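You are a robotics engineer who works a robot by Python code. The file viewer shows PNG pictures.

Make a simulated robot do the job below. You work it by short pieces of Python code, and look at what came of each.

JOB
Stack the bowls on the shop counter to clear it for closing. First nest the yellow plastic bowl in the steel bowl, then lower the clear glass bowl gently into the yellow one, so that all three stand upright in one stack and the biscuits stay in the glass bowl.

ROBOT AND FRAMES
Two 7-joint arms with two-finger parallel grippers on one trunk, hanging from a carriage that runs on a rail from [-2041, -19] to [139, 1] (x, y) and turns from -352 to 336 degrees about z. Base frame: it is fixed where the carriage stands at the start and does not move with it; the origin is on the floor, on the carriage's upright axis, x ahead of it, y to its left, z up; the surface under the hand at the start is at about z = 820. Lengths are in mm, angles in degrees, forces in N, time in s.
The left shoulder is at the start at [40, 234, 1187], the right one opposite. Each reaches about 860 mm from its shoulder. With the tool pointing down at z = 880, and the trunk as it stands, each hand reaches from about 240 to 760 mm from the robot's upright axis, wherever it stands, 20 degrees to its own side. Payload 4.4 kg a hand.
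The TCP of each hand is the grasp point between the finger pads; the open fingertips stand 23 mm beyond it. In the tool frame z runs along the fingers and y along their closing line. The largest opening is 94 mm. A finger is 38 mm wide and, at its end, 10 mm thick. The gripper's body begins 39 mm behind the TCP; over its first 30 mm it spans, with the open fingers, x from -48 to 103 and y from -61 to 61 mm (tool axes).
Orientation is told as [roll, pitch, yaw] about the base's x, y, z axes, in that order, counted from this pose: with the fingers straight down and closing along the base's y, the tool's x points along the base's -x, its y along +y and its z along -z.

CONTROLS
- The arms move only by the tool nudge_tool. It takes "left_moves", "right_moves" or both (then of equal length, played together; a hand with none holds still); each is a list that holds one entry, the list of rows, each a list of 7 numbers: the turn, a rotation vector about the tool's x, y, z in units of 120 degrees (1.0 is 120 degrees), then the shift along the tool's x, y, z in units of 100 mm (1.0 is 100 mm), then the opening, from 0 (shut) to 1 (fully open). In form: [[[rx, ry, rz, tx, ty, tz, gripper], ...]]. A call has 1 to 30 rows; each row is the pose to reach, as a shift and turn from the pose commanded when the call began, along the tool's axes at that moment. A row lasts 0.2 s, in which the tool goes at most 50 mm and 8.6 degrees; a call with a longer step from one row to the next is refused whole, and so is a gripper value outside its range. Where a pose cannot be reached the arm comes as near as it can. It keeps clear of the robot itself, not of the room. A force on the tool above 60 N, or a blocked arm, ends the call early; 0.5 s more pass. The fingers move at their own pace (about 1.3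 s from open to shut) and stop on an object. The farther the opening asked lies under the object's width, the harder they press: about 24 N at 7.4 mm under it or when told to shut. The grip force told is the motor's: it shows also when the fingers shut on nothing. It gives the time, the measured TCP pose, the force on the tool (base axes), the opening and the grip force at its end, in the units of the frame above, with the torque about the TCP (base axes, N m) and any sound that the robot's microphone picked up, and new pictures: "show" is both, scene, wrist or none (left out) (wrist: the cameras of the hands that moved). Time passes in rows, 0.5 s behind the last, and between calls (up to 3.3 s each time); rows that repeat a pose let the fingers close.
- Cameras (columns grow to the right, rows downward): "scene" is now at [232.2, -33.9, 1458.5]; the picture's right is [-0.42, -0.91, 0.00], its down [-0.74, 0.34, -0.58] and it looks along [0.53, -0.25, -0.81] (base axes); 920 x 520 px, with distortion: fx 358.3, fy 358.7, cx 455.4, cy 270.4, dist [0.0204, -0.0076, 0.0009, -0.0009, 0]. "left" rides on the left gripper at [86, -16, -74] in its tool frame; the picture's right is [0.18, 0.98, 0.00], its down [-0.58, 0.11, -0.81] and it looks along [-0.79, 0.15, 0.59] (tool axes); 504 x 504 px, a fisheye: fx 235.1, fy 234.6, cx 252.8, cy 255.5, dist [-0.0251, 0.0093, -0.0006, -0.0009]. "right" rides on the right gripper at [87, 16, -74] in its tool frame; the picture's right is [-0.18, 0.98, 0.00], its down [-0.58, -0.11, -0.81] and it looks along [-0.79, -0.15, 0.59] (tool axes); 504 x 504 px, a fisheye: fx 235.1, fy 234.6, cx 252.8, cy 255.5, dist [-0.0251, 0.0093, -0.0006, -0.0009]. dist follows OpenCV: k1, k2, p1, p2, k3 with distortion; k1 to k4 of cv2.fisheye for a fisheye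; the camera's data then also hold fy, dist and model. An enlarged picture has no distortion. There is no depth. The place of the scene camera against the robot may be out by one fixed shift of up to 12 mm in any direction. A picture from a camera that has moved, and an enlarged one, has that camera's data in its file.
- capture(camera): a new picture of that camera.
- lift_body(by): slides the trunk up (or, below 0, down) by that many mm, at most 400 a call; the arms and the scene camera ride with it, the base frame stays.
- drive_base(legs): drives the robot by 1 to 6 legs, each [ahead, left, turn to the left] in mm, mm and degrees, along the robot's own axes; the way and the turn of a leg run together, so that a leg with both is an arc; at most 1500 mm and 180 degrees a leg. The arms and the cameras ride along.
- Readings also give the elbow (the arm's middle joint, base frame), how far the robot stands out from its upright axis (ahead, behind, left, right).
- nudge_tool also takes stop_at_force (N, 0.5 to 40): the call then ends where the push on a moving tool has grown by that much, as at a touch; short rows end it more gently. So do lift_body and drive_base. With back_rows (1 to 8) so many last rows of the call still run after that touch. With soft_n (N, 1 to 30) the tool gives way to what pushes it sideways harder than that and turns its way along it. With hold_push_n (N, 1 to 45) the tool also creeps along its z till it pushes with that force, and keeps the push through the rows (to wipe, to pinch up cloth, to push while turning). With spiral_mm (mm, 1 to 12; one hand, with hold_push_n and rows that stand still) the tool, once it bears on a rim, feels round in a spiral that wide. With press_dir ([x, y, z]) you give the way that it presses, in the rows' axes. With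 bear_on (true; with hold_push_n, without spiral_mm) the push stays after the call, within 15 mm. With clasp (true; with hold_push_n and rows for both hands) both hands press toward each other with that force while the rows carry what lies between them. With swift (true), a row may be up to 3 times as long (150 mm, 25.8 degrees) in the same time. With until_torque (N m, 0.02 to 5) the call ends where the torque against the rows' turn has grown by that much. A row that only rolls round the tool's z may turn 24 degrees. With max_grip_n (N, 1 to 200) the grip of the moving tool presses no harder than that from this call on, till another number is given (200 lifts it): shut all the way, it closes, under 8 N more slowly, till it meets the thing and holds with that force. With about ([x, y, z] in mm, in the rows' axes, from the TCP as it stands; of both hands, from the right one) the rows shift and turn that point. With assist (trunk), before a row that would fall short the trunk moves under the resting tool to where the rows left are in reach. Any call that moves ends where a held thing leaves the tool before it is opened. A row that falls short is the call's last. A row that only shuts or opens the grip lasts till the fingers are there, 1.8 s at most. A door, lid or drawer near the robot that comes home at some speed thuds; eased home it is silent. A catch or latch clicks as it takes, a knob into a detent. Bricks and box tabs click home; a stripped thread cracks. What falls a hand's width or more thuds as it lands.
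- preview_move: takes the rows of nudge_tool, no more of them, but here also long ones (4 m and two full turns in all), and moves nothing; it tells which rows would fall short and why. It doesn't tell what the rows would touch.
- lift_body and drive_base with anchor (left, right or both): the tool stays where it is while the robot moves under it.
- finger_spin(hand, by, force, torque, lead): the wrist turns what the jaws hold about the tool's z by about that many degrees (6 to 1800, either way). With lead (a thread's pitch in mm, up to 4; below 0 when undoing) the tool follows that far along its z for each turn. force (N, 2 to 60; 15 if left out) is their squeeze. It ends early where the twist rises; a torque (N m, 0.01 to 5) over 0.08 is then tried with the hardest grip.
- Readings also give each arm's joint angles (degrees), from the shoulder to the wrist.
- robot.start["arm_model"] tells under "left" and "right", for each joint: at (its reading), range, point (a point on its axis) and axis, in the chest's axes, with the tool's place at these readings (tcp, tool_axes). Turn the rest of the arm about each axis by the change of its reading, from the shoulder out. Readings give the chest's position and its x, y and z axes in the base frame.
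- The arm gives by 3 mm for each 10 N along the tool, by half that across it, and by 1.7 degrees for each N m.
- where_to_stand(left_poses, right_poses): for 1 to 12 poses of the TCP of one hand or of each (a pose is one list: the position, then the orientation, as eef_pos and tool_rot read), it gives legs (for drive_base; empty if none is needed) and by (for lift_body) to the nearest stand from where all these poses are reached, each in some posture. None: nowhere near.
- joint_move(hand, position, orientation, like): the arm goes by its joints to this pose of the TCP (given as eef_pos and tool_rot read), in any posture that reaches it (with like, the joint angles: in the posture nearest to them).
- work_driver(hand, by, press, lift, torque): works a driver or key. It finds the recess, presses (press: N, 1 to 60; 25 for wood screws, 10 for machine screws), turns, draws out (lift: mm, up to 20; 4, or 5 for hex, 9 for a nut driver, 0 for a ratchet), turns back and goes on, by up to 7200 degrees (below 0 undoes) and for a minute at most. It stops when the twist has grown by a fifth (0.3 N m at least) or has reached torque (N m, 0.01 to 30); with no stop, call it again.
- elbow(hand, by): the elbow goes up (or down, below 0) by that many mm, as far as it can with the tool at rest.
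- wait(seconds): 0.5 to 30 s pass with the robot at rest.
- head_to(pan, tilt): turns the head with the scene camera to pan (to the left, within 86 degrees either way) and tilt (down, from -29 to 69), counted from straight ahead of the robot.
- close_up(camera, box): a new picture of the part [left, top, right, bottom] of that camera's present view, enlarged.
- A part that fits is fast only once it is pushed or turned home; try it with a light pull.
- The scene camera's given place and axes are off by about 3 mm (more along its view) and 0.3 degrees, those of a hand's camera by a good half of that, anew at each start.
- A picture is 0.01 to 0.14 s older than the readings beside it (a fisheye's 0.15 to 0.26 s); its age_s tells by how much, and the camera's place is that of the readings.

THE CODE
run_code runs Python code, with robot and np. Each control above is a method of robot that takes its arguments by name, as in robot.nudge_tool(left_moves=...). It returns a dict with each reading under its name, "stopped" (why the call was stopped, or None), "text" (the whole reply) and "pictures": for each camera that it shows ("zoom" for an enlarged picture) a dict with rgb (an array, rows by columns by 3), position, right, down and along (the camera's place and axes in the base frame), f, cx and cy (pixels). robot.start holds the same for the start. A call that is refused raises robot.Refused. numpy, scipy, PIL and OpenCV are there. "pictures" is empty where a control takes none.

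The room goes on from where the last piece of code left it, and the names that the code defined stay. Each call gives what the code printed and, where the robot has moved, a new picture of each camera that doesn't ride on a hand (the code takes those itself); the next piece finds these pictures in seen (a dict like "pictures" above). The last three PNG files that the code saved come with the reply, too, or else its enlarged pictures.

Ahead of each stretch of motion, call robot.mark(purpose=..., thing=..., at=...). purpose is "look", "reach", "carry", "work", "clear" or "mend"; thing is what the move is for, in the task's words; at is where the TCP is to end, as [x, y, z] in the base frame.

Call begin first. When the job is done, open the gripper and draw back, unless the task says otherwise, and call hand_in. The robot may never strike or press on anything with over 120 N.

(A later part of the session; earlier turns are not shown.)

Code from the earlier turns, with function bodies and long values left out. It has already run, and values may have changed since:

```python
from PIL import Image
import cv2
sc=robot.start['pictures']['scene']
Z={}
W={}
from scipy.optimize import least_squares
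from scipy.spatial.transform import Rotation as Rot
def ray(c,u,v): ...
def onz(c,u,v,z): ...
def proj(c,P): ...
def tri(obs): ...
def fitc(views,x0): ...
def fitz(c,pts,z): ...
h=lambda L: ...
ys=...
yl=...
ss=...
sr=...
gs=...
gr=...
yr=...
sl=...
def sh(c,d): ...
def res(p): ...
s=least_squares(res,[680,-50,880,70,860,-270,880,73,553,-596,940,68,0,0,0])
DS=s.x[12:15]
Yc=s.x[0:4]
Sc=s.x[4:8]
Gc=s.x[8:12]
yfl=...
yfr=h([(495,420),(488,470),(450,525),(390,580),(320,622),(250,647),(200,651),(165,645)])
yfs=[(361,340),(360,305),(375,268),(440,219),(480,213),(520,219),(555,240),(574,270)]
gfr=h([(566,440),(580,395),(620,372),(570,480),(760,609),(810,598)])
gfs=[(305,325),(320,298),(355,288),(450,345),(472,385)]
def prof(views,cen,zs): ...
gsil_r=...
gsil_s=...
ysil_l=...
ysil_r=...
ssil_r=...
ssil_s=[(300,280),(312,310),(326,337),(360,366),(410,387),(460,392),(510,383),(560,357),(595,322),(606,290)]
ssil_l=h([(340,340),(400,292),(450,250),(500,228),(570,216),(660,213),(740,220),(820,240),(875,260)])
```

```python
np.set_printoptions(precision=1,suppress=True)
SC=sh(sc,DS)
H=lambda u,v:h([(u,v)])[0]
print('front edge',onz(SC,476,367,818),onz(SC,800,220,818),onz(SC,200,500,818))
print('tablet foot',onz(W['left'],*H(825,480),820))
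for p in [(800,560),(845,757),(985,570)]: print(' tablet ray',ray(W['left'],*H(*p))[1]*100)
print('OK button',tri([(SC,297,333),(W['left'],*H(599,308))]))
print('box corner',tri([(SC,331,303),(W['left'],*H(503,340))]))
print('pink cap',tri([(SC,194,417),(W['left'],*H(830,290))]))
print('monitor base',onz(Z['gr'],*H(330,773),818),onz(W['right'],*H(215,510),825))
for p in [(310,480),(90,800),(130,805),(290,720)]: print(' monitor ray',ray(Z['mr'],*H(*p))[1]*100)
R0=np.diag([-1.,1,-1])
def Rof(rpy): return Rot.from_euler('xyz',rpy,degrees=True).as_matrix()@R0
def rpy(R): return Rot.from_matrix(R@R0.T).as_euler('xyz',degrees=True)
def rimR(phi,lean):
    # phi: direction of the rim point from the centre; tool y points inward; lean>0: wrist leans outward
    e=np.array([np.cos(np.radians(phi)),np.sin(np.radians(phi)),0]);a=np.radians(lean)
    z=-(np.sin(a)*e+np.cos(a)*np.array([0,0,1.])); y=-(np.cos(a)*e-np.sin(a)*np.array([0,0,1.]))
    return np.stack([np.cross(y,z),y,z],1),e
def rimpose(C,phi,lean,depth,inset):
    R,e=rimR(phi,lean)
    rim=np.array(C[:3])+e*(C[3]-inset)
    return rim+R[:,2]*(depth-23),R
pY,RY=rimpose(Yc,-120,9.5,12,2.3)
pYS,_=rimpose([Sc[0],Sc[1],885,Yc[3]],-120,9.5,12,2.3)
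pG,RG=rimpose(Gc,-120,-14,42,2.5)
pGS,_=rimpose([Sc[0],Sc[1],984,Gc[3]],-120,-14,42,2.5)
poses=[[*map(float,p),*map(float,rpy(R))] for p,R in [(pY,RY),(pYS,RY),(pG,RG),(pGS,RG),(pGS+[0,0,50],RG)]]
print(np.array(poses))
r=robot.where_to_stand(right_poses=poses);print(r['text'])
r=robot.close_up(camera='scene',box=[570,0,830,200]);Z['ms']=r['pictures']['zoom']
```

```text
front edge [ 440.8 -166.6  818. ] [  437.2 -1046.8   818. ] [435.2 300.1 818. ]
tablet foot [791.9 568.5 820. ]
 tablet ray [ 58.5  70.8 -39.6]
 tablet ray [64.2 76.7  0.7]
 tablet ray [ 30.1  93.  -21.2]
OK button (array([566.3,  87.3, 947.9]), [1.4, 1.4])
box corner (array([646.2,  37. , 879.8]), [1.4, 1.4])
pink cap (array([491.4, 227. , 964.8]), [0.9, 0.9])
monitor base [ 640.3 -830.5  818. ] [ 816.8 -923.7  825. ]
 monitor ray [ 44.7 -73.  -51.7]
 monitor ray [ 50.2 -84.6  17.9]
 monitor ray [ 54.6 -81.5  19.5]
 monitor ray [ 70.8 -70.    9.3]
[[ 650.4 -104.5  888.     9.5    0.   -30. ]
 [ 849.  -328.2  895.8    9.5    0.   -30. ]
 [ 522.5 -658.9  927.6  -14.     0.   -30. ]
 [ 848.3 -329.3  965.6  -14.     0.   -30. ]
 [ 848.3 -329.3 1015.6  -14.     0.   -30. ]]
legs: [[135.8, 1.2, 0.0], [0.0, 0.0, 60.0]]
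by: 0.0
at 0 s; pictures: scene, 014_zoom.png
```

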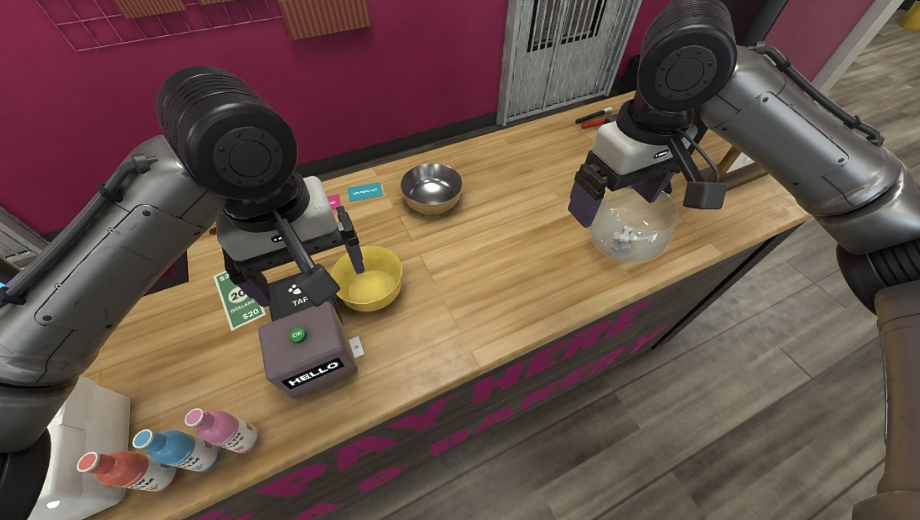

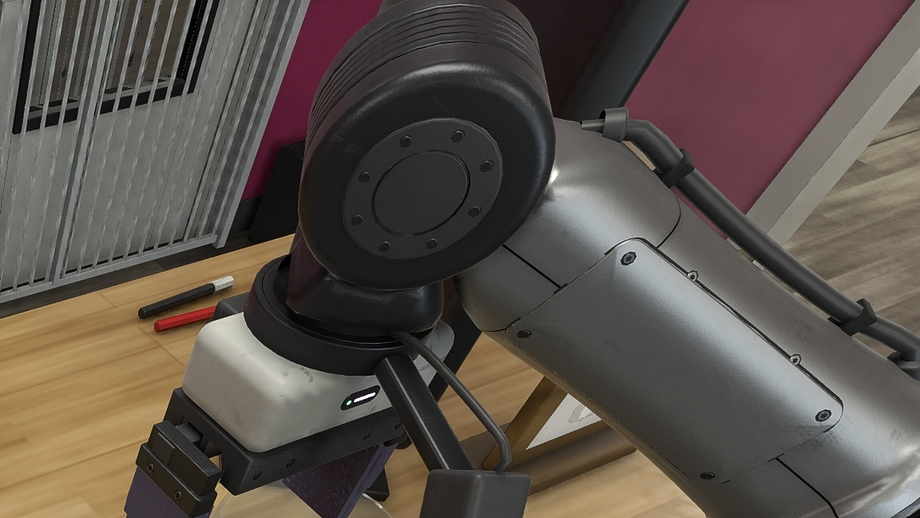

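```python
AM=robot.start['arm_model']['right']
def fk(q,AM=AM):
    T=np.eye(4);pts=[]
    for i in range(7):
        p=np.array(AM['point'][i]);a=np.array(AM['axis'][i]);a=a/np.linalg.norm(a)
        pts.append(T[:3,:3]@p+T[:3,3])
        R=Rot.from_rotvec(a*np.radians(q[i]-AM['at'][i])).as_matrix()
        M=np.eye(4);M[:3,:3]=R;M[:3,3]=p-R@p;T=T@M
    return T[:3,:3]@np.array(AM['tcp'])+T[:3,3],T[:3,:3]@np.array(AM['tool_axes']).T,np.array(pts)
lo,hi=np.array(AM['range']).T
def ik(p,R,head,q0,chest=(137,1,1187)):
    Rc=Rot.from_euler('z',head,degrees=True).as_matrix()
    pl=Rc.T@(p-np.array(chest));Rl=Rc.T@R
    def f(q):
        a,b,_=fk(q)
        return np.r_[a-pl,300*Rot.from_matrix(b@Rl.T).as_rotvec(),0.01*(q-q0)]
    s=least_squares(f,np.clip(q0,lo+.1,hi-.1),bounds=(lo,hi))
    return s.x,np.linalg.norm(s.fun[:6]),Rc@fk(s.x)[2][3]+chest
for head in [20,25,30,40]:
    q=np.array(AM['at']);print(head)
    for p,R in [(pY,RY),(pYS,RY),(pG,RG),(pG+[0,0,85],RG),(pGS+[0,0,50],RG),(pGS,RG)]:
        q,e,el=ik(p,R,head,q);print('  ',q,round(e,1),el)
r=robot.close_up(camera='left',box=[380,200,500,390]);Z['tl']=r['pictures']['zoom']
print({k:v for k,v in Z['tl'].items() if k!='rgb'})
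Image.fromarray(W['left']['rgb'][180:420,340:504]).resize((656,960),Image.LANCZOS).save('t.png')
```

```text
20
   [ 46.1  58.  -59.8 118.4  64.6 -83.4 103.9] 0.0 [ 518.5 -432.4 1044.9]
   [ 52.2  61.4 -51.7  68.9  78.6 -80.   51.4] 0.0 [ 523.3 -445.2 1079.2]
   [ 50.1 115.4 -89.5  95.4  91.2 -60.1  32.9] 0.0 [ 279.7 -570.6 1272.2]
   [ 49.7 121.9 -78.9  97.8  94.9 -70.4  29. ] 0.0 [ 249.8 -563.  1302.7]
   [  83.    58.9  -80.5   66.6   77.6 -103.5   56.3] 0.0 [ 564.5 -417.1 1165.3]
   [ 78.4  58.3 -81.4  65.5  77.3 -98.   56.7] 0.0 [ 564.4 -414.6 1146.6]
25
   [ 45.1  66.1 -61.5 122.1  65.8 -78.5 107.3] 0.0 [ 535.3 -437.4 1072.8]
   [ 47.8  70.6 -53.1  73.4  84.3 -75.3  53.1] 0.0 [ 529.  -455.2 1101.5]
   [ 49.9 120.9 -96.1  95.5  94.8 -54.8  30.5] 0.0 [ 298.2 -554.6 1291. ]
   [ 48.2 128.1 -85.4  97.9  99.  -64.5  26.2] 0.0 [ 266.8 -543.4 1326.4]
   [  82.7   67.6  -81.4   71.8   79.4 -102.8   58.1] 0.0 [ 568.  -425.7 1169.8]
   [ 77.9  67.  -82.7  70.8  79.5 -96.7  58.6] 0.0 [ 568.6 -423.2 1154.2]
30
   [ 46.   74.6 -66.  125.4  66.8 -72.3 110.8] 0.0 [ 552.5 -437.7 1107.8]
   [ 46.2  80.1 -59.3  77.1  91.8 -68.4  53.8] 0.0 [ 537.4 -459.  1135.5]
   [  51.2  125.8 -103.1   95.    98.   -50.7   27.6] 0.0 [ 314.7 -538.3 1303.3]
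   [ 48.2 133.4 -92.3  97.3 102.4 -59.9  22.9] 0.0 [ 283.3 -524.  1342.4]
   [  81.6   76.1  -81.4   76.2   80.8 -102.    59.2] 0.0 [ 570.2 -430.6 1174.1]
   [ 76.8  75.4 -83.4  75.2  81.3 -95.3  59.8] 0.0 [ 571.7 -428.1 1162.1]
40
   [ 53.7  90.4 -81.9 131.2  66.2 -60.4 116.4] 0.0 [ 578.5 -423.6 1173.9]
   [ 58.9  96.2 -85.6  82.2 104.  -56.6  51.2] 0.0 [ 554.5 -445.  1193.9]
   [  59.8  136.4 -115.6   92.    99.9  -49.3   21.1] 0.0 [ 325.7 -510.6 1301.6]
   [  54.1  143.1 -104.8   94.4  105.   -57.3   16.3] 0.0 [ 300.  -493.  1345.6]
   [ 75.2  92.6 -78.4  82.6  84.  -99.   59.7] 0.0 [ 570.9 -431.  1189.6]
   [ 71.4  91.7 -82.7  81.7  85.2 -91.   60.4] 0.0 [ 575.  -427.1 1184.3]
{'position': array([ 434.5,    1.4, 1214.4]), 'right': array([-0.2,  1. ,  0. ]), 'down': array([0.6, 0.1, 0.8]), 'along': array([ 0.8,  0.1, -0.6]), 'f': 195.7, 'cx': 84.1, 'cy': 84.1, 'age_s': 0.22}
at 0 s; pictures: t.png
```

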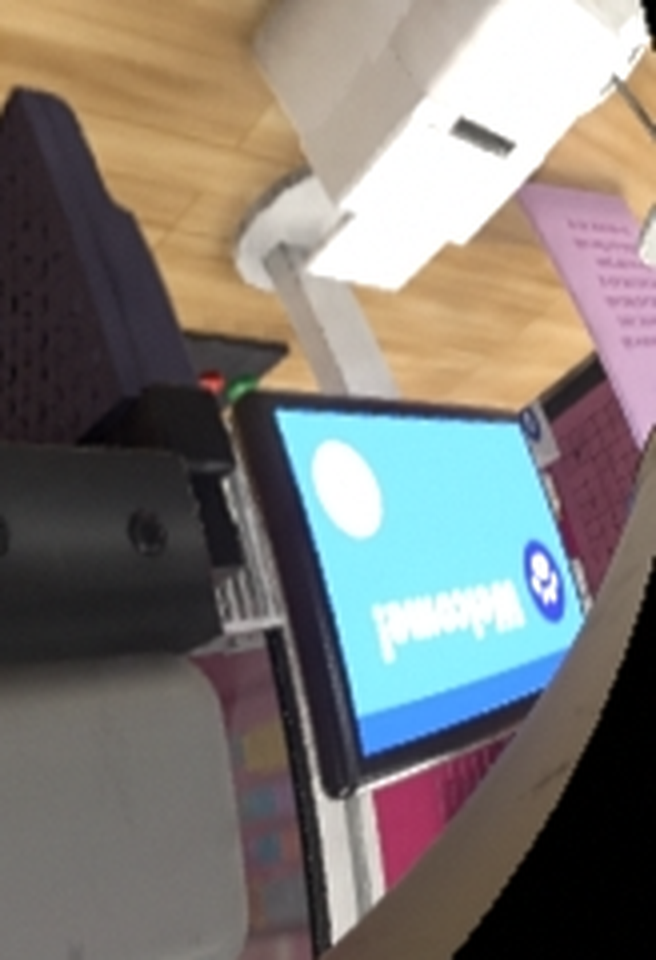

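```python
robot.mark(purpose='reach',thing='yellow plastic bowl',at=[float(x) for x in pY.round()])
r=robot.drive_base(legs=[[134,1,0],[0,0,20]]);print(r['text']);last=r
```

```text
time_s: 2.5
left_eef_pos: [616.1, 197.9, 1139.7]
left_tool_rot: [0.0, -0.1, 20.3]
left_ft_force: [-0.6, 0.1, -0.6]
left_moment: [0.03, -0.02, 0.0]
left_grip_width: 94.1
left_grasp_force: 0.0
left_joint angles: [84.6, 13.1, -63.5, 90.0, 84.2, -115.2, 74.3]
left_elbow: [417.6, 417.4, 1168.5]
right_eef_pos: [697.4, -182.4, 1146.5]
right_tool_rot: [-0.1, 0.0, 20.4]
right_ft_force: [-0.3, 0.7, 0.1]
right_moment: [0.01, 0.0, 0.02]
right_grip_width: 93.9
right_grasp_force: 0.1
right_joint angles: [79.3, 62.7, -55.5, 108.7, 93.3, -115.2, 45.3]
right_elbow: [550.5, -437.6, 1168.1]
trunk travel left (down, up): [-324.0, 446.0]
robot x, y, heading: [138.0, -0.3, 20.6]
stands out: [569.0, 94.0, 367.0, 636.0]
chest position: [132.6, 2.1, 1186.8]
chest axes: [[0.9371, 0.349, 0.0002], [-0.349, 0.9371, -0.0002], [-0.0002, 0.0002, 1.0]]
head pan, tilt: [-25.1, 54.4]
at 3 s; pictures: scene
```

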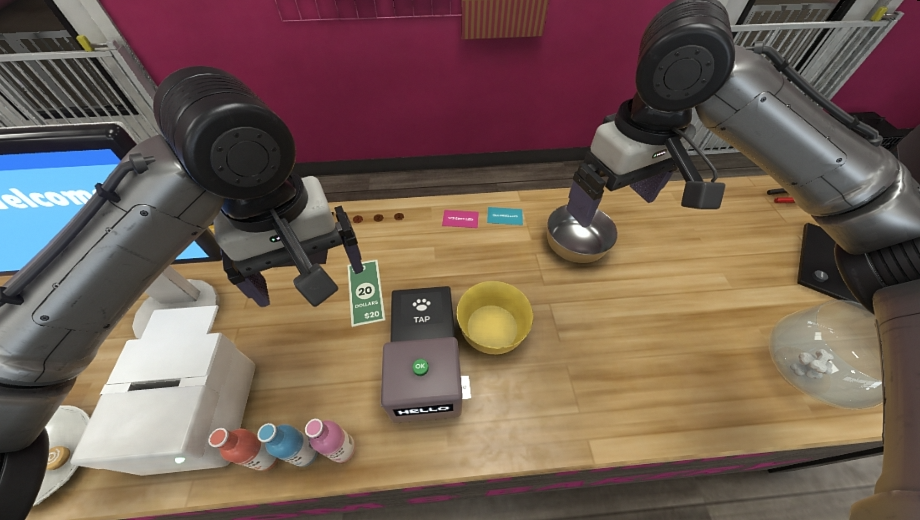

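```python
def circ(C,n=90):
    t=np.linspace(0,2*np.pi,n,endpoint=False);return np.stack([C[0]+C[3]*np.cos(t),C[1]+C[3]*np.sin(t),np.full(n,C[2])],1)
def save(c,name,Ps=(),k=2):
    im=cv2.resize(np.ascontiguousarray(c['rgb']),None,fx=k,fy=k,interpolation=cv2.INTER_LANCZOS4)
    for P in Ps:
        for u,v in proj(c,P):
            if abs(u)<5000 and abs(v)<5000: cv2.circle(im,(int(round((u+.5)*k-.5)),int(round((v+.5)*k-.5))),1,(255,0,0),-1)
    Image.fromarray(im).save(name)
w=robot.capture(camera='right')['pictures']['right'];save(w,'a.png',[circ(Yc),circ(Sc),circ(Gc)])
def boxof(c,P,m=8):
    uv=proj(c,P);Hh,Ww=c['rgb'].shape[:2]
    return [int(max(0,uv[:,0].min()-m)),int(max(0,uv[:,1].min()-m)),int(min(Ww,uv[:,0].max()+m)),int(min(Hh,uv[:,1].max()+m))]
z=robot.close_up(camera='right',box=boxof(w,circ(Yc)))['pictures']['zoom'];Z['yr2']=z;save(z,'b.png',[circ(Yc),circ([Yc[0],Yc[1],819,49])])
z=robot.close_up(camera='right',box=boxof(w,circ(Sc),14))['pictures']['zoom'];Z['sr2']=z;save(z,'c.png',[circ(Sc)])
def rows_of(p0,Rr,path):
    out=[]
    for p,R,g in path:
        rv=Rot.from_matrix(Rr.T@R).as_rotvec(degrees=True)/120
        out.append([*map(float,rv),*map(float,Rr.T@(p-p0)/100),float(g)])
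    return [out]
def slerp(Ra,Rb,s): return Ra@Rot.from_rotvec(s*Rot.from_matrix(Ra.T@Rb).as_rotvec()).as_matrix()
def bez(P,s):
    P=[np.array(p,float) for p in P]
    while len(P)>1: P=[a+(b-a)*s for a,b in zip(P,P[1:])]
    return P[0]
ease=lambda t:t*t*(3-2*t)
def curve(P,Ra,Rb,ga,gb,n,rend=1.0):
    ss_=np.linspace(0,1,400);pts=np.array([bez(P,s) for s in ss_]);L=np.r_[0,np.cumsum(np.linalg.norm(np.diff(pts,axis=0),axis=1))]
    out=[]
    for i in range(1,n+1):
        t=i/n;s=np.interp(ease(t)*L[-1],L,ss_)
        out.append((bez(P,s),slerp(Ra,Rb,ease(min(1,t/rend))),ga+(gb-ga)*min(1,t/0.6)))
    return out
def cur(r): return np.array(r['right_eef_pos'],float),Rof(r['right_tool_rot'])
def brief(r):
    for k in ['stopped','time_s','right_eef_pos','right_tool_rot','right_ft_force','right_moment','right_grip_width','right_grasp_force','right_joint angles','right_elbow','chest position']: print(k,r.get(k))
    for l in r['text'].splitlines():
        if any(s in l.lower() for s in ['sound','mean','heard','short']): print(l)
p0,Rr=cur(last)
pre=pY-RY[:,2]*40
path=curve([p0,pre-RY[:,2]*80,pre],Rr,RY,1,0.42,11)
print(robot.preview_move(right_moves=rows_of(p0,Rr,path+[(pY,RY,.42),(pY+[0,0,80],RY,0),(pYS+[0,0,80],RY,0),(pYS,RY,0)]))['text'])
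```

```text
every row is in reach
at 3 s; pictures: scene, a.png, b.png, c.png
```

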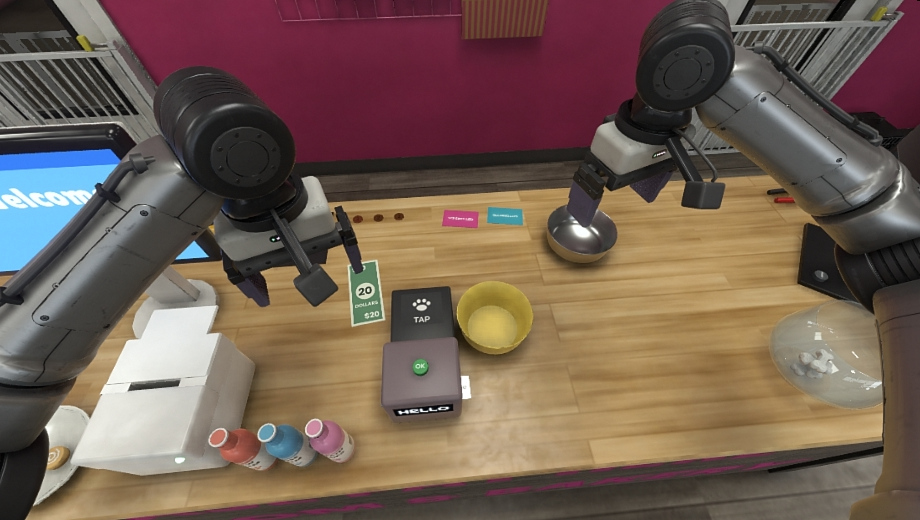

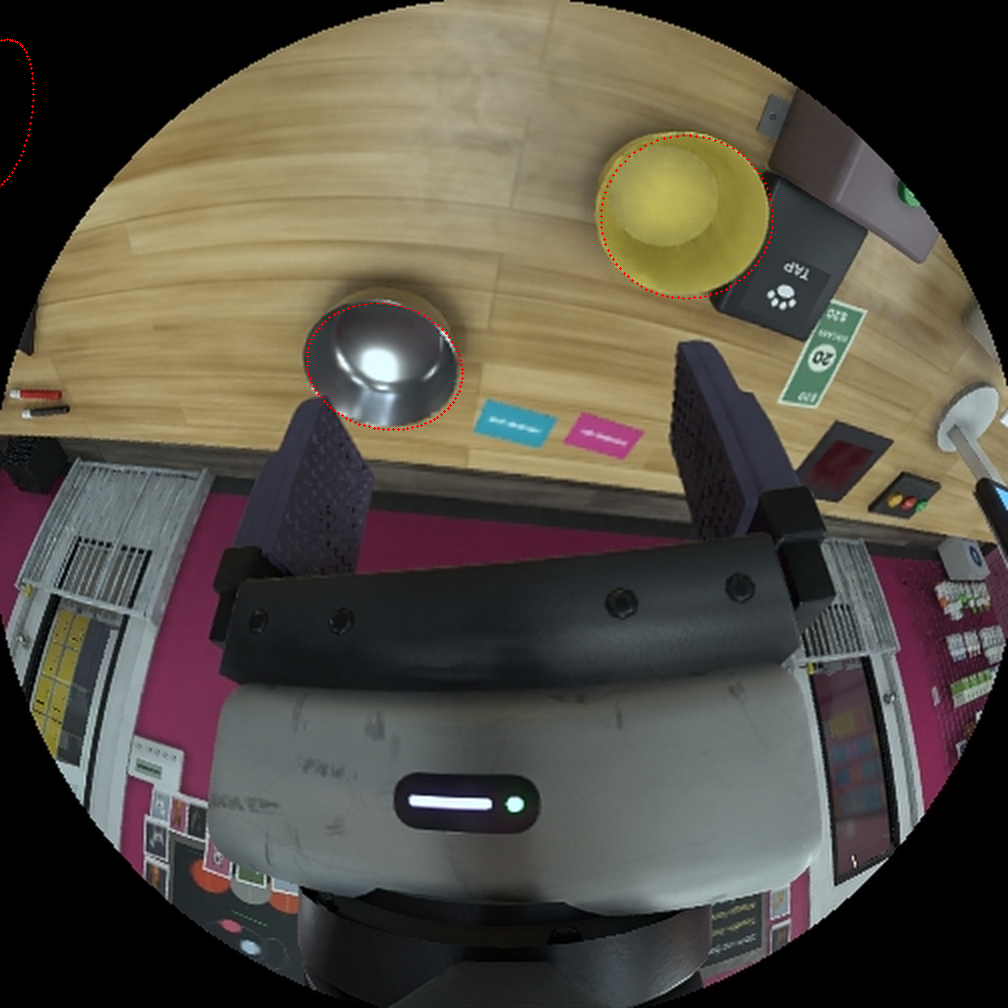

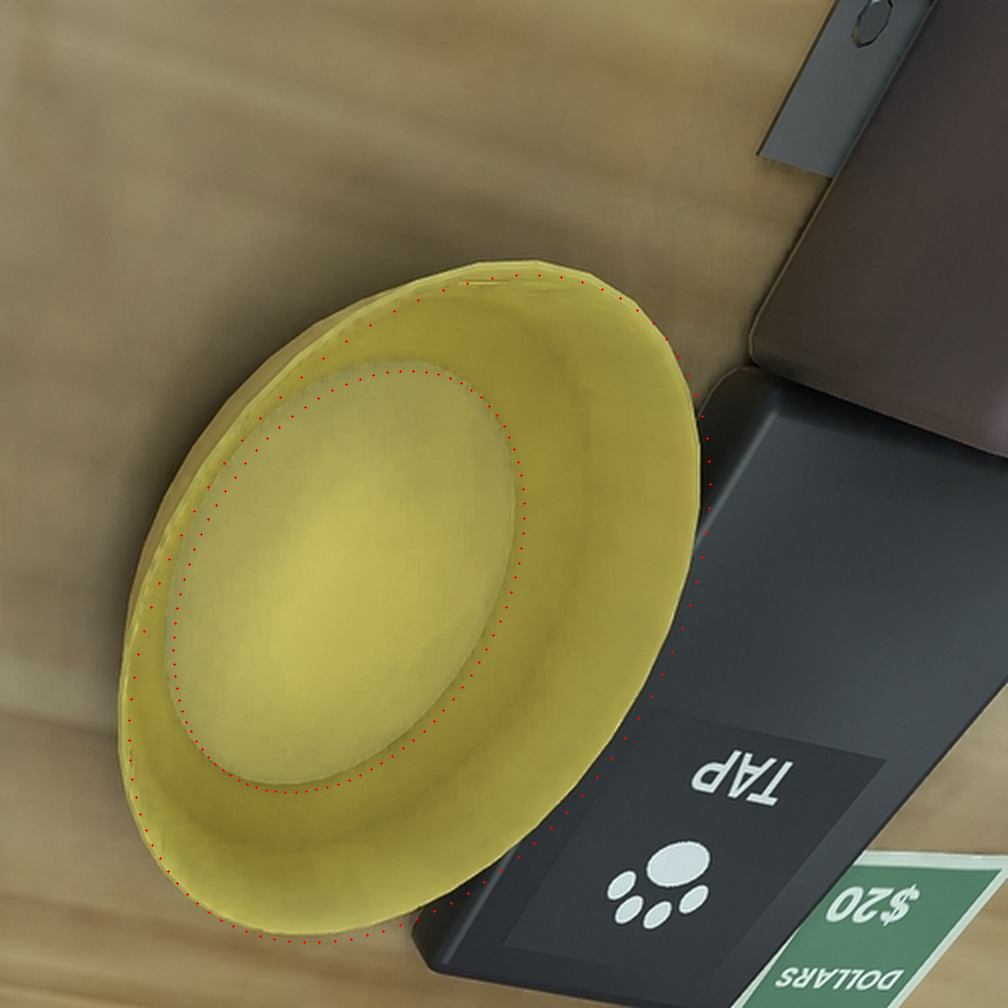

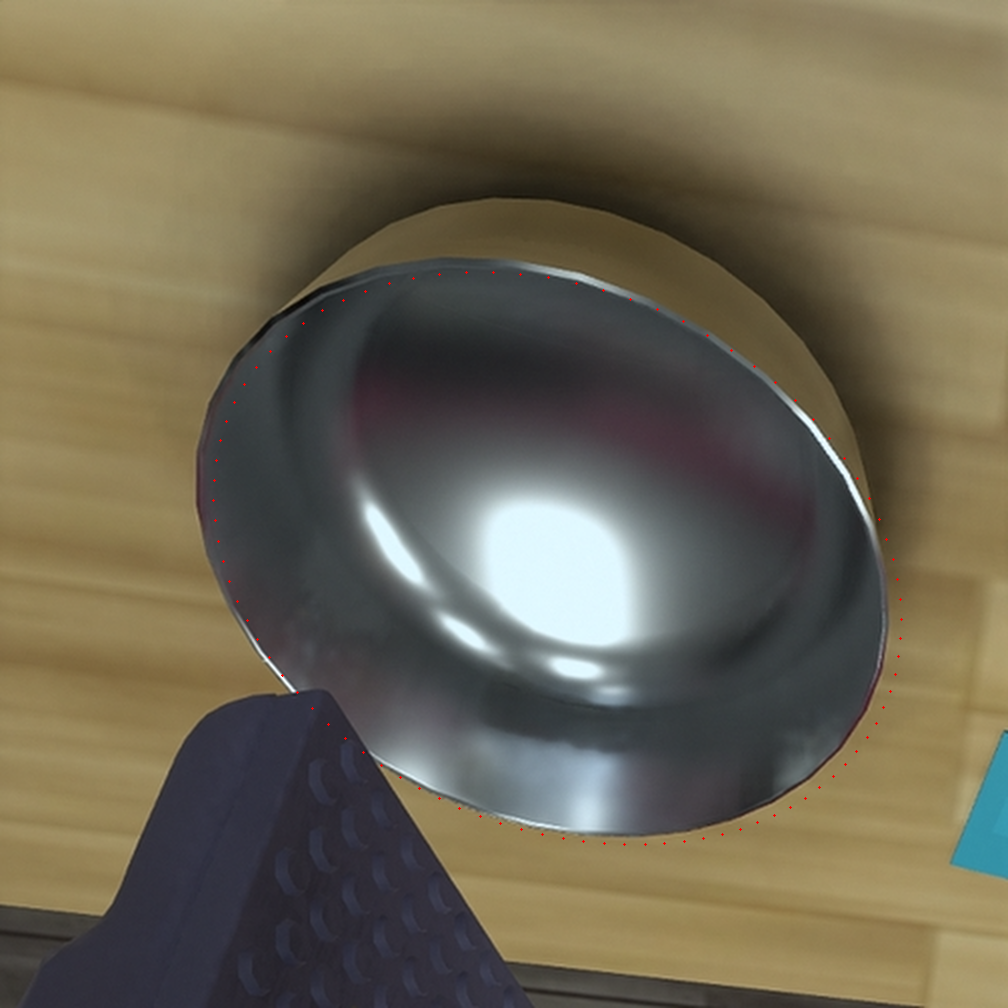

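```python
yr2=h([(530,261),(590,273),(640,309),(675,360),(700,440),(695,540),(672,640),(620,738),(550,820),(470,880),(390,920),(310,934),(230,920),(165,868),(125,790),(118,700),(135,600),(175,510),(240,415),(320,338),(400,287),(470,265)])
sr2=h([(197,480),(208,410),(240,355),(300,302),(380,267),(460,257),(560,269),(660,303),(750,360),(820,428),(868,515),(888,605),(880,680),(840,745),(780,797),(700,828),(620,836),(520,825),(420,787),(270,672),(225,595)])
Y2,e1=fitz(Z['yr2'],yr2,877);S2,e2=fitz(Z['sr2'],sr2,871);print(Y2,e1,S2,e2)
Yc=np.array([Y2[0],Y2[1],877,70.3]);Sc=np.array([S2[0],S2[1],871,75.2])
pY,RY=rimpose(Yc,-120,9.5,12,2.3)
pre=pY-RY[:,2]*35
path=curve([p0,pre-RY[:,2]*80,pre],Rr,RY,1,0.36,11)
robot.mark(purpose='reach',thing='yellow plastic bowl',at=[float(x) for x in pY.round()])
r=robot.nudge_tool(right_moves=rows_of(p0,Rr,path),show='wrist');last=r;brief(r);print(pre)
CP,CR=path[-1][0],path[-1][1]
w=r['pictures']['right'];W['pre_y']=w;save(w,'a.png',[circ(Yc),circ(Sc),circ([Yc[0],Yc[1],819,49])])
```

```text
[684.  -47.3  70.6] 0.68 [ 881.7 -270.7   75.2] 0.29
stopped None
time_s 5.2
right_eef_pos [646.1, -112.7, 921.0]
right_tool_rot [9.2, 0.1, -30.1]
right_ft_force [0.5, -0.3, 0.1]
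right_moment [0.01, 0.05, -0.01]
right_grip_width 33.7
right_grasp_force 0.1
right_joint angles [58.6, 63.1, -70.2, 121.5, 71.1, -80.9, 106.7]
right_elbow [525.6, -441.1, 1090.6]
chest position [134.6, 2.0, 1183.8]
[ 646.2 -112.8  922.4]
at 5 s; pictures: scene, a.png
```

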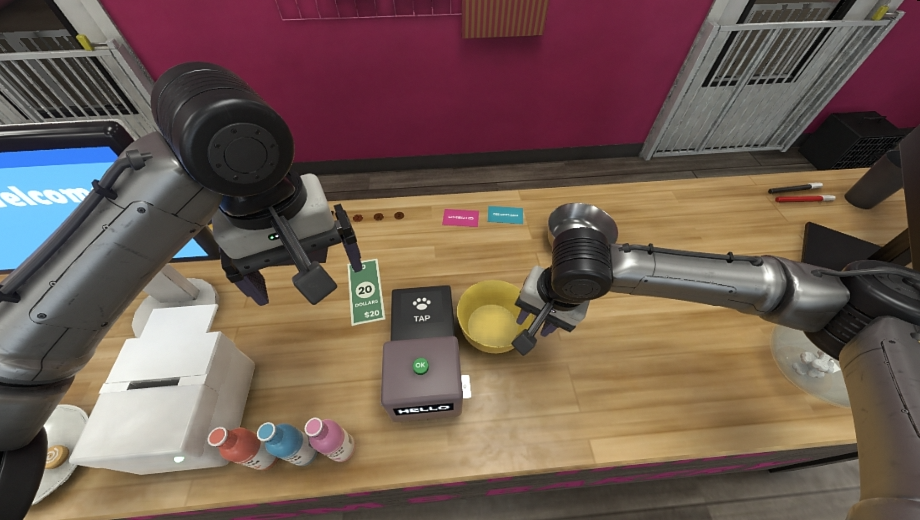

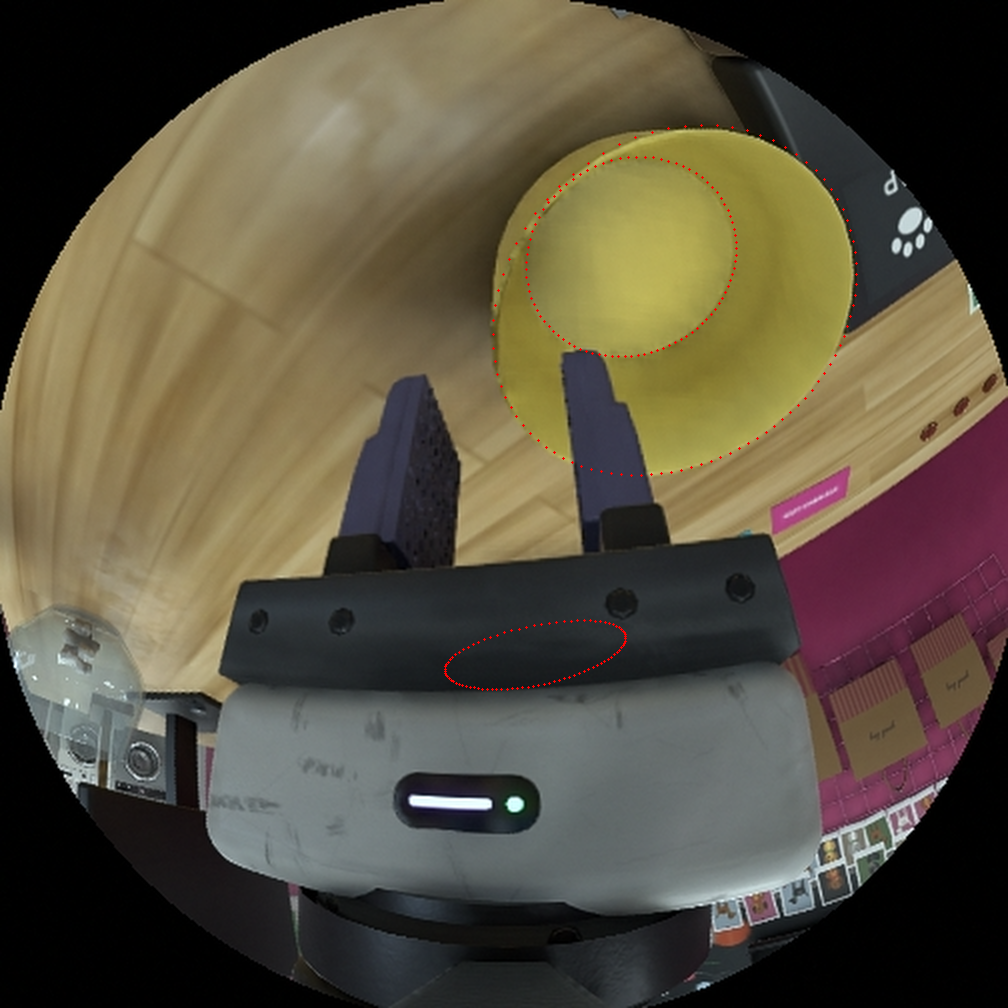

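```python
r=robot.capture(camera='right');w=r['pictures']['right'];W['pre_y']=w
print(r['text'][:300])
def yedge(w,C,idx=None):
    # subpixel edge of yellow along the normal of the projected rim
    im=w['rgb'].astype(np.float32); s=(im[...,1]-im[...,2])/(im[...,1]+im[...,2]+1)
    uv=proj(w,circ(C,72));c=uv.mean(0);out=[]
    for i,p in enumerate(uv):
        t=uv[(i+1)%72]-uv[i-1];n=np.array([t[1],-t[0]]);n/=np.linalg.norm(n)
        if n@(p-c)<0:n=-n
        k=np.arange(-5,5.01,.25);q=p+k[:,None]*n
        v=cv2.remap(s,q[:,0].astype(np.float32)[None],q[:,1].astype(np.float32)[None],cv2.INTER_LINEAR)[0]
        a,b=v[:6].mean(),v[-6:].mean()
        if a-b>0.1:
            j=np.argmax(v<(a+b)/2);out.append(tuple(q[j]))
    return out
E=[p for p in yedge(w,Yc) if not (p[0]<335 and p[1]<170) and not(275<p[0]<328 and p[1]>200)]
print(len(E),fitc([(w,E),(Z['yr2'],yr2)],Yc))
for z in [874,875,876,877,878]:print(z,fitz(w,E,z))
p,R=cur(last)
tips=np.array([p+R@np.array([x,y,23]) for x in np.linspace(-19,19,9) for y in (-16.85,16.85,-26.85,26.85)])
z=robot.close_up(camera='right',box=[170,150,330,300])['pictures']['zoom'];save(z,'a.png',[tips,circ(Yc,180)])
```

```text
taken
48 (array([684. , -47.6, 876.3,  70.4]), np.float64(1.07))
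874 (array([686.2, -47.5,  71.7]), np.float64(1.16))
875 (array([685.3, -47.6,  71.1]), np.float64(1.15))
876 (array([684.3, -47.8,  70.5]), np.float64(1.14))
877 (array([683.4, -47.9,  69.9]), np.float64(1.13))
878 (array([682.5, -48.1,  69.4]), np.float64(1.12))
at 5 s; pictures: a.png
```

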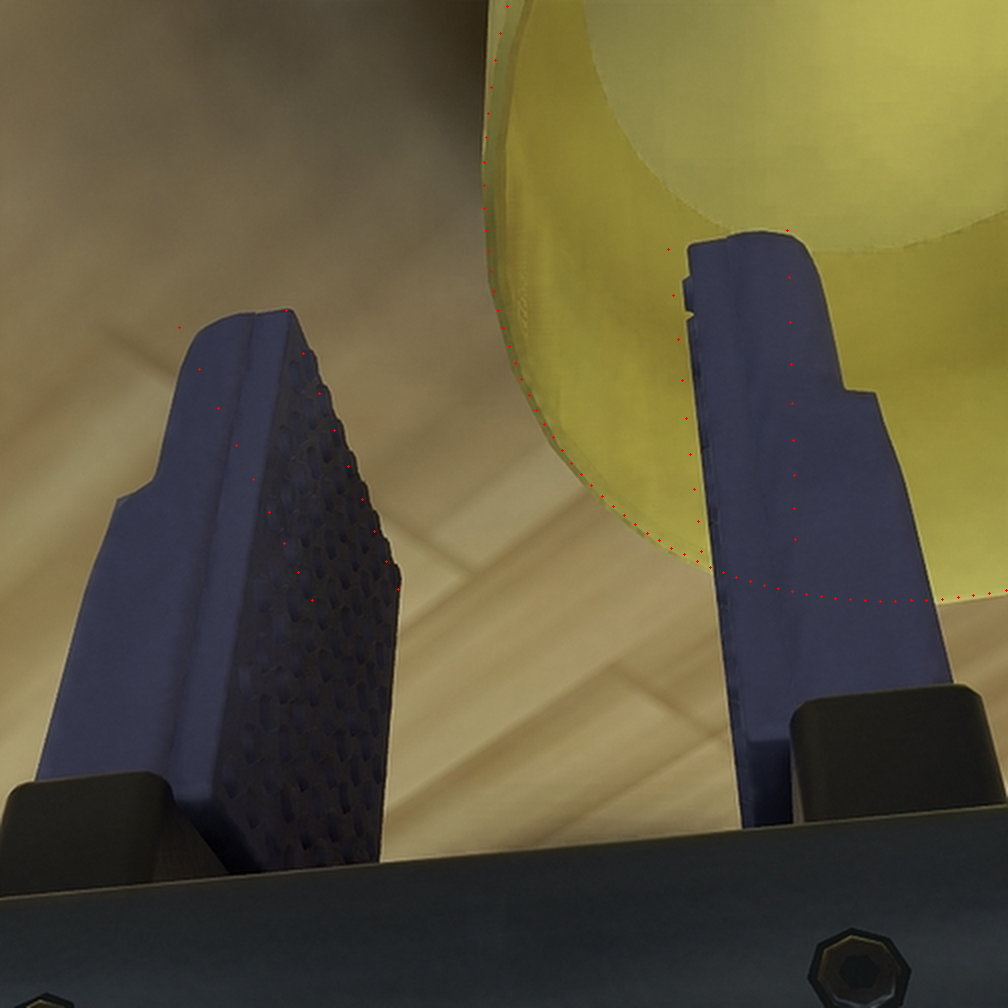

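```python
Yc=np.array([683.9,-47.6,876.5,70.4])
pY,RY=rimpose(Yc,-120,9.5,13,2.3)
p0,Rr=cur(last)
path=[(p0+(pY-p0)*ease(i/4),slerp(Rr,RY,i/4),0.36-0.04*i) for i in range(1,5)]+[(pY,RY,0),(pY,RY,0)]
r=robot.nudge_tool(right_moves=rows_of(p0,Rr,path),show='wrist');last=r;brief(r);print(pY)
w=r['pictures']['right'];W['grip_y']=w;save(w,'a.png',[circ(Yc),circ([Yc[0],Yc[1],819,49])])
PG0,RG0=cur(r)
```

```text
stopped None
time_s 7.2
right_eef_pos [648.8, -107.7, 885.7]
right_tool_rot [9.8, -0.4, -30.0]
right_ft_force [0.2, 0.2, 0.0]
right_moment [-0.01, 0.01, 0.01]
right_grip_width 3.5
right_grasp_force 24.1
right_joint angles [55.8, 61.4, -72.8, 118.7, 66.8, -76.7, 106.4]
right_elbow [525.9, -439.1, 1079.5]
chest position [134.1, 1.2, 1187.5]
left_mean force: [0.34, 0.12, 0.15]
right_mean force: [0.18, 0.52, 0.33]
[ 649.  -108.   886.4]
at 7 s; pictures: scene, a.png
```

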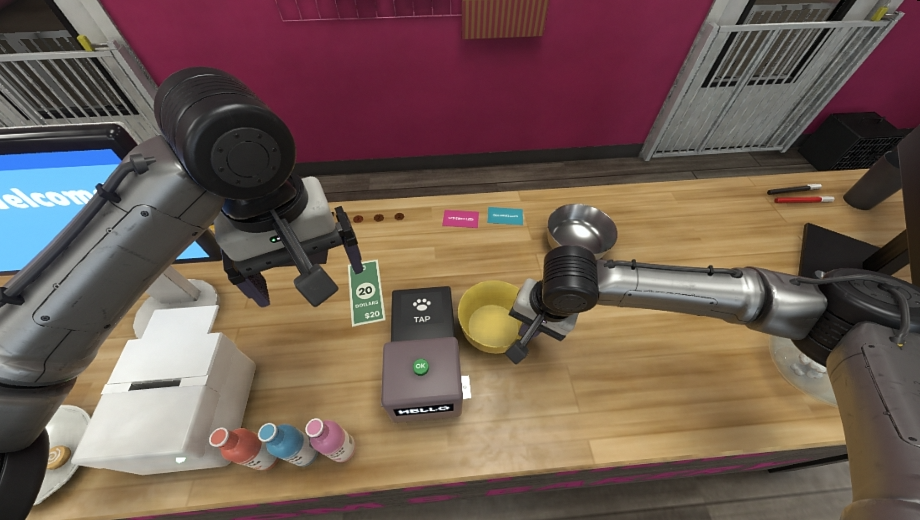

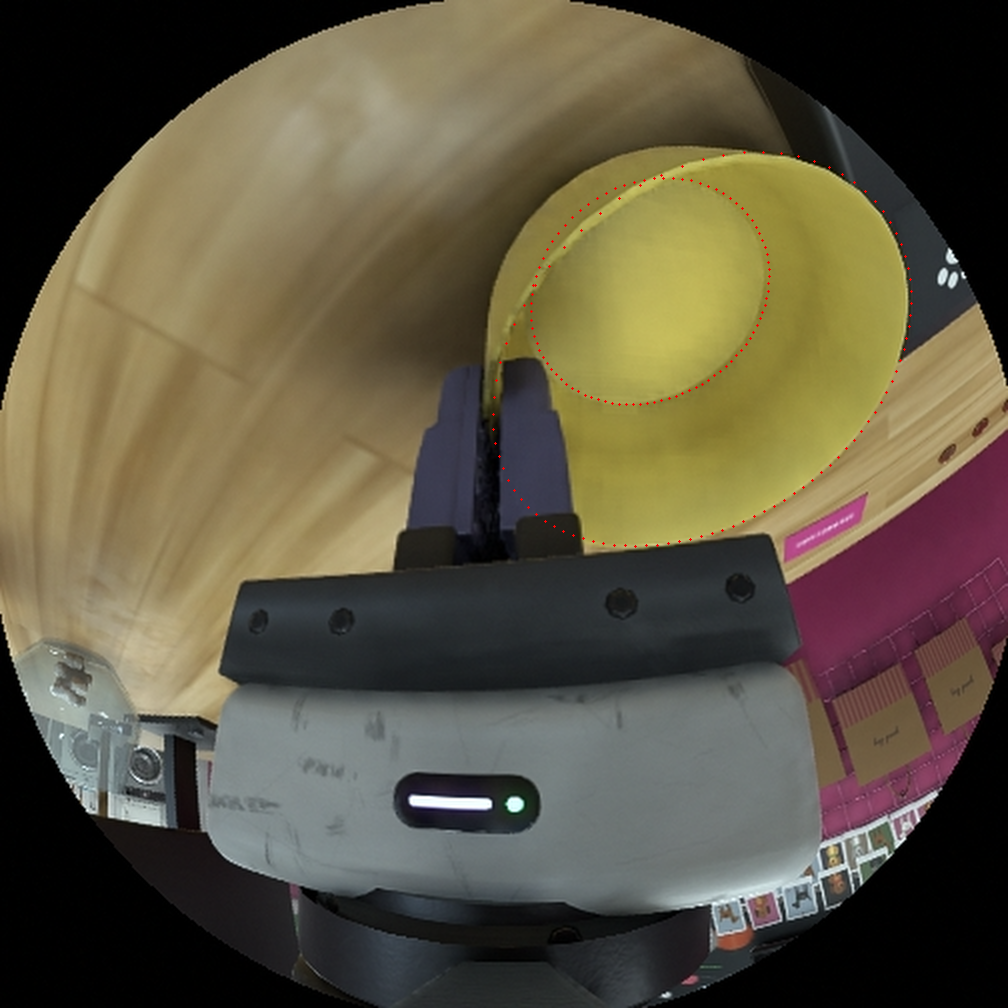

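```python
p0,Rr=cur(last)
d=np.array([Sc[0]-Yc[0],Sc[1]-Yc[1],0])
end=p0+d+[0,0,76]
robot.mark(purpose='carry',thing='yellow plastic bowl',at=[float(x) for x in (p0+d+[0,0,9]).round()])
path=curve([p0,p0+[0,0,110],p0+d*0.6+[0,0,125],end],Rr,Rr,0,0,14)
r=robot.nudge_tool(right_moves=rows_of(p0,Rr,path),show='wrist');last=r;brief(r);print(end)
w=robot.capture(camera='right')['pictures']['right'];W['over_y']=w
def held(P,r):
    p,R=cur(r);return (P-PG0)@RG0@R.T+p
save(w,'a.png',[held(circ(Yc),r),held(circ([Yc[0],Yc[1],819,49]),r),circ(Sc)])
s_=robot.capture(camera='scene')['pictures']['scene']
z=robot.close_up(camera='scene',box=boxof(s_,np.r_[circ(Sc),held(circ(Yc),r)],18))['pictures']['zoom'];Z['oy']=z;save(z,'b.png',[],1)
```

```text
stopped stopped in row 8 (right hand): the held thing left the tool; the commanded pose is now the measured one
time_s 9.1
right_eef_pos [751.9, -219.7, 988.2]
right_tool_rot [9.9, 0.0, -29.9]
right_ft_force [-0.4, 0.0, -0.8]
right_moment [0.01, -0.03, 0.02]
right_grip_width 0.0
right_grasp_force 16.0
right_joint angles [63.7, 70.4, -63.4, 103.0, 83.7, -83.7, 80.6]
right_elbow [506.7, -474.9, 1133.4]
chest position [134.3, 0.8, 1187.5]
[ 846.6 -330.8  961.7]
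at 9 s; pictures: scene, a.png, b.png
```

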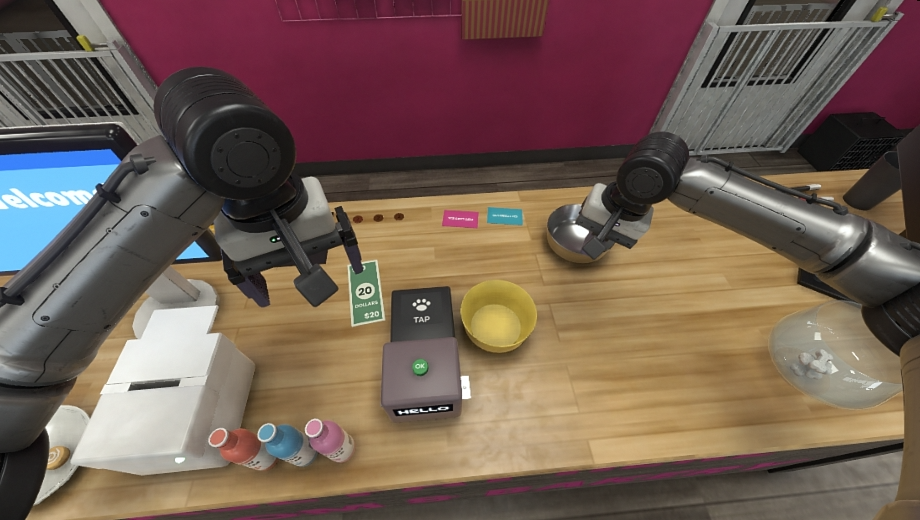

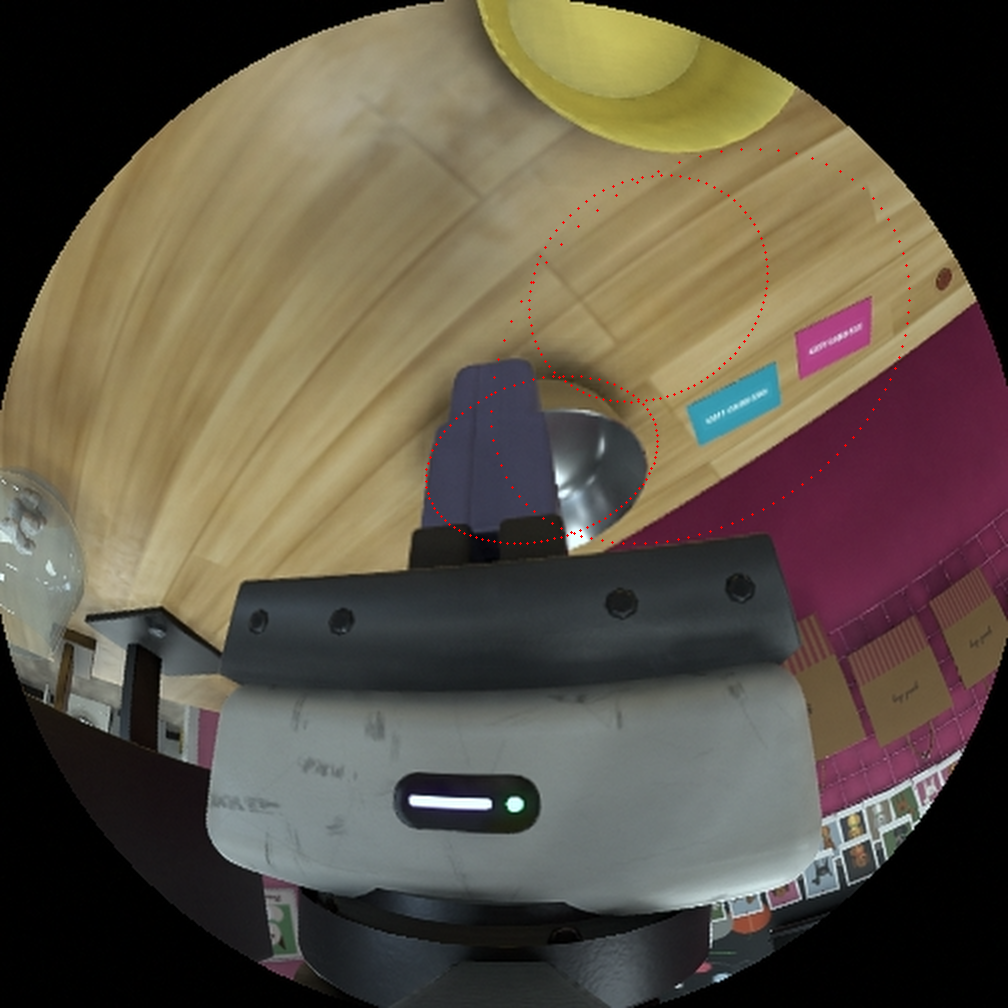

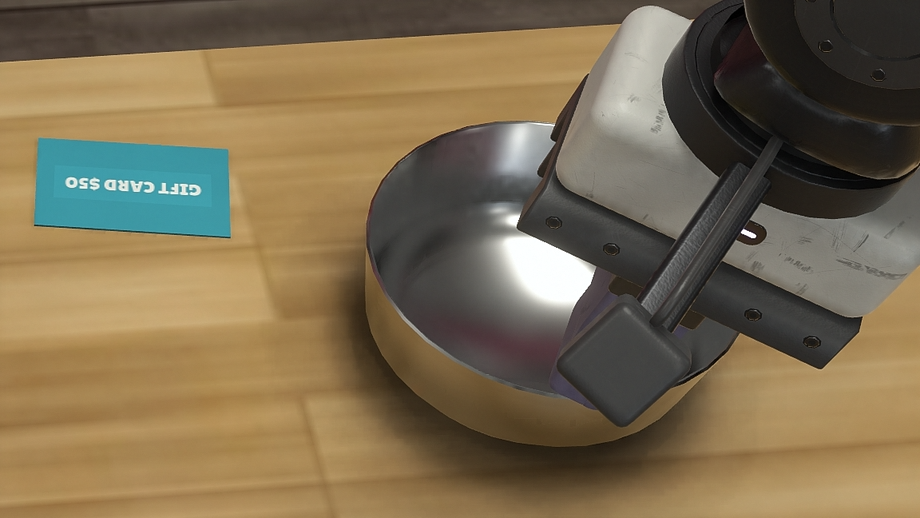

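```python
print(last['text'])
s_=robot.capture(camera='scene')['pictures']['scene']
z=robot.close_up(camera='scene',box=boxof(s_,circ(Yc),14))['pictures']['zoom'];Z['y3']=z;save(z,'b.png',[],1)
wl=robot.capture(camera='left')['pictures']['left']
w=robot.capture(camera='right')['pictures']['right'];W['after']=w;save(w,'a.png',[circ(Yc),circ(Sc)])
print(w['position'],W['over_y']['position'])
z=robot.close_up(camera='left',box=boxof(wl,circ(Yc),14))['pictures']['zoom'];Z['yl3']=z;save(z,'c.png',[circ(Yc)])
```

```text
time_s: 9.1
left_eef_pos: [615.9, 197.9, 1139.6]
left_tool_rot: [0.0, 0.0, 20.6]
left_ft_force: [0.7, 0.0, 0.0]
left_moment: [-0.01, 0.0, 0.02]
left_grip_width: 94.1
left_grasp_force: 0.1
left_joint angles: [84.6, 13.2, -63.5, 90.0, 84.2, -115.1, 74.3]
left_elbow: [419.0, 418.7, 1164.0]
right_eef_pos: [751.9, -219.7, 988.2]
right_tool_rot: [9.9, 0.0, -29.9]
right_ft_force: [-0.4, 0.0, -0.8]
right_moment: [0.01, -0.03, 0.02]
right_grip_width: 0.0
right_grasp_force: 16.0
right_joint angles: [63.7, 70.4, -63.4, 103.0, 83.7, -83.7, 80.6]
right_elbow: [506.7, -474.9, 1133.4]
right joints allow a turn about the tool's z of: [90.0, -250.0]
trunk travel left (down, up): [-324.0, 446.0]
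robot x, y, heading: [138.0, -0.3, 20.6]
stands out: [569.0, 94.0, 367.0, 653.0]
chest position: [134.3, 0.8, 1187.5]
chest axes: [[0.937, 0.3494, 0.0001], [-0.3494, 0.937, -0.0004], [-0.0002, 0.0003, 1.0]]
head pan, tilt: [-25.1, 54.4]
stopped in row 8 (right hand): the held thing left the tool; the commanded pose is now the measured one
[ 678.7 -173.9 1064.7] [ 678.7 -173.9 1064.7]
at 9 s; pictures: b.png, a.png, c.png
```

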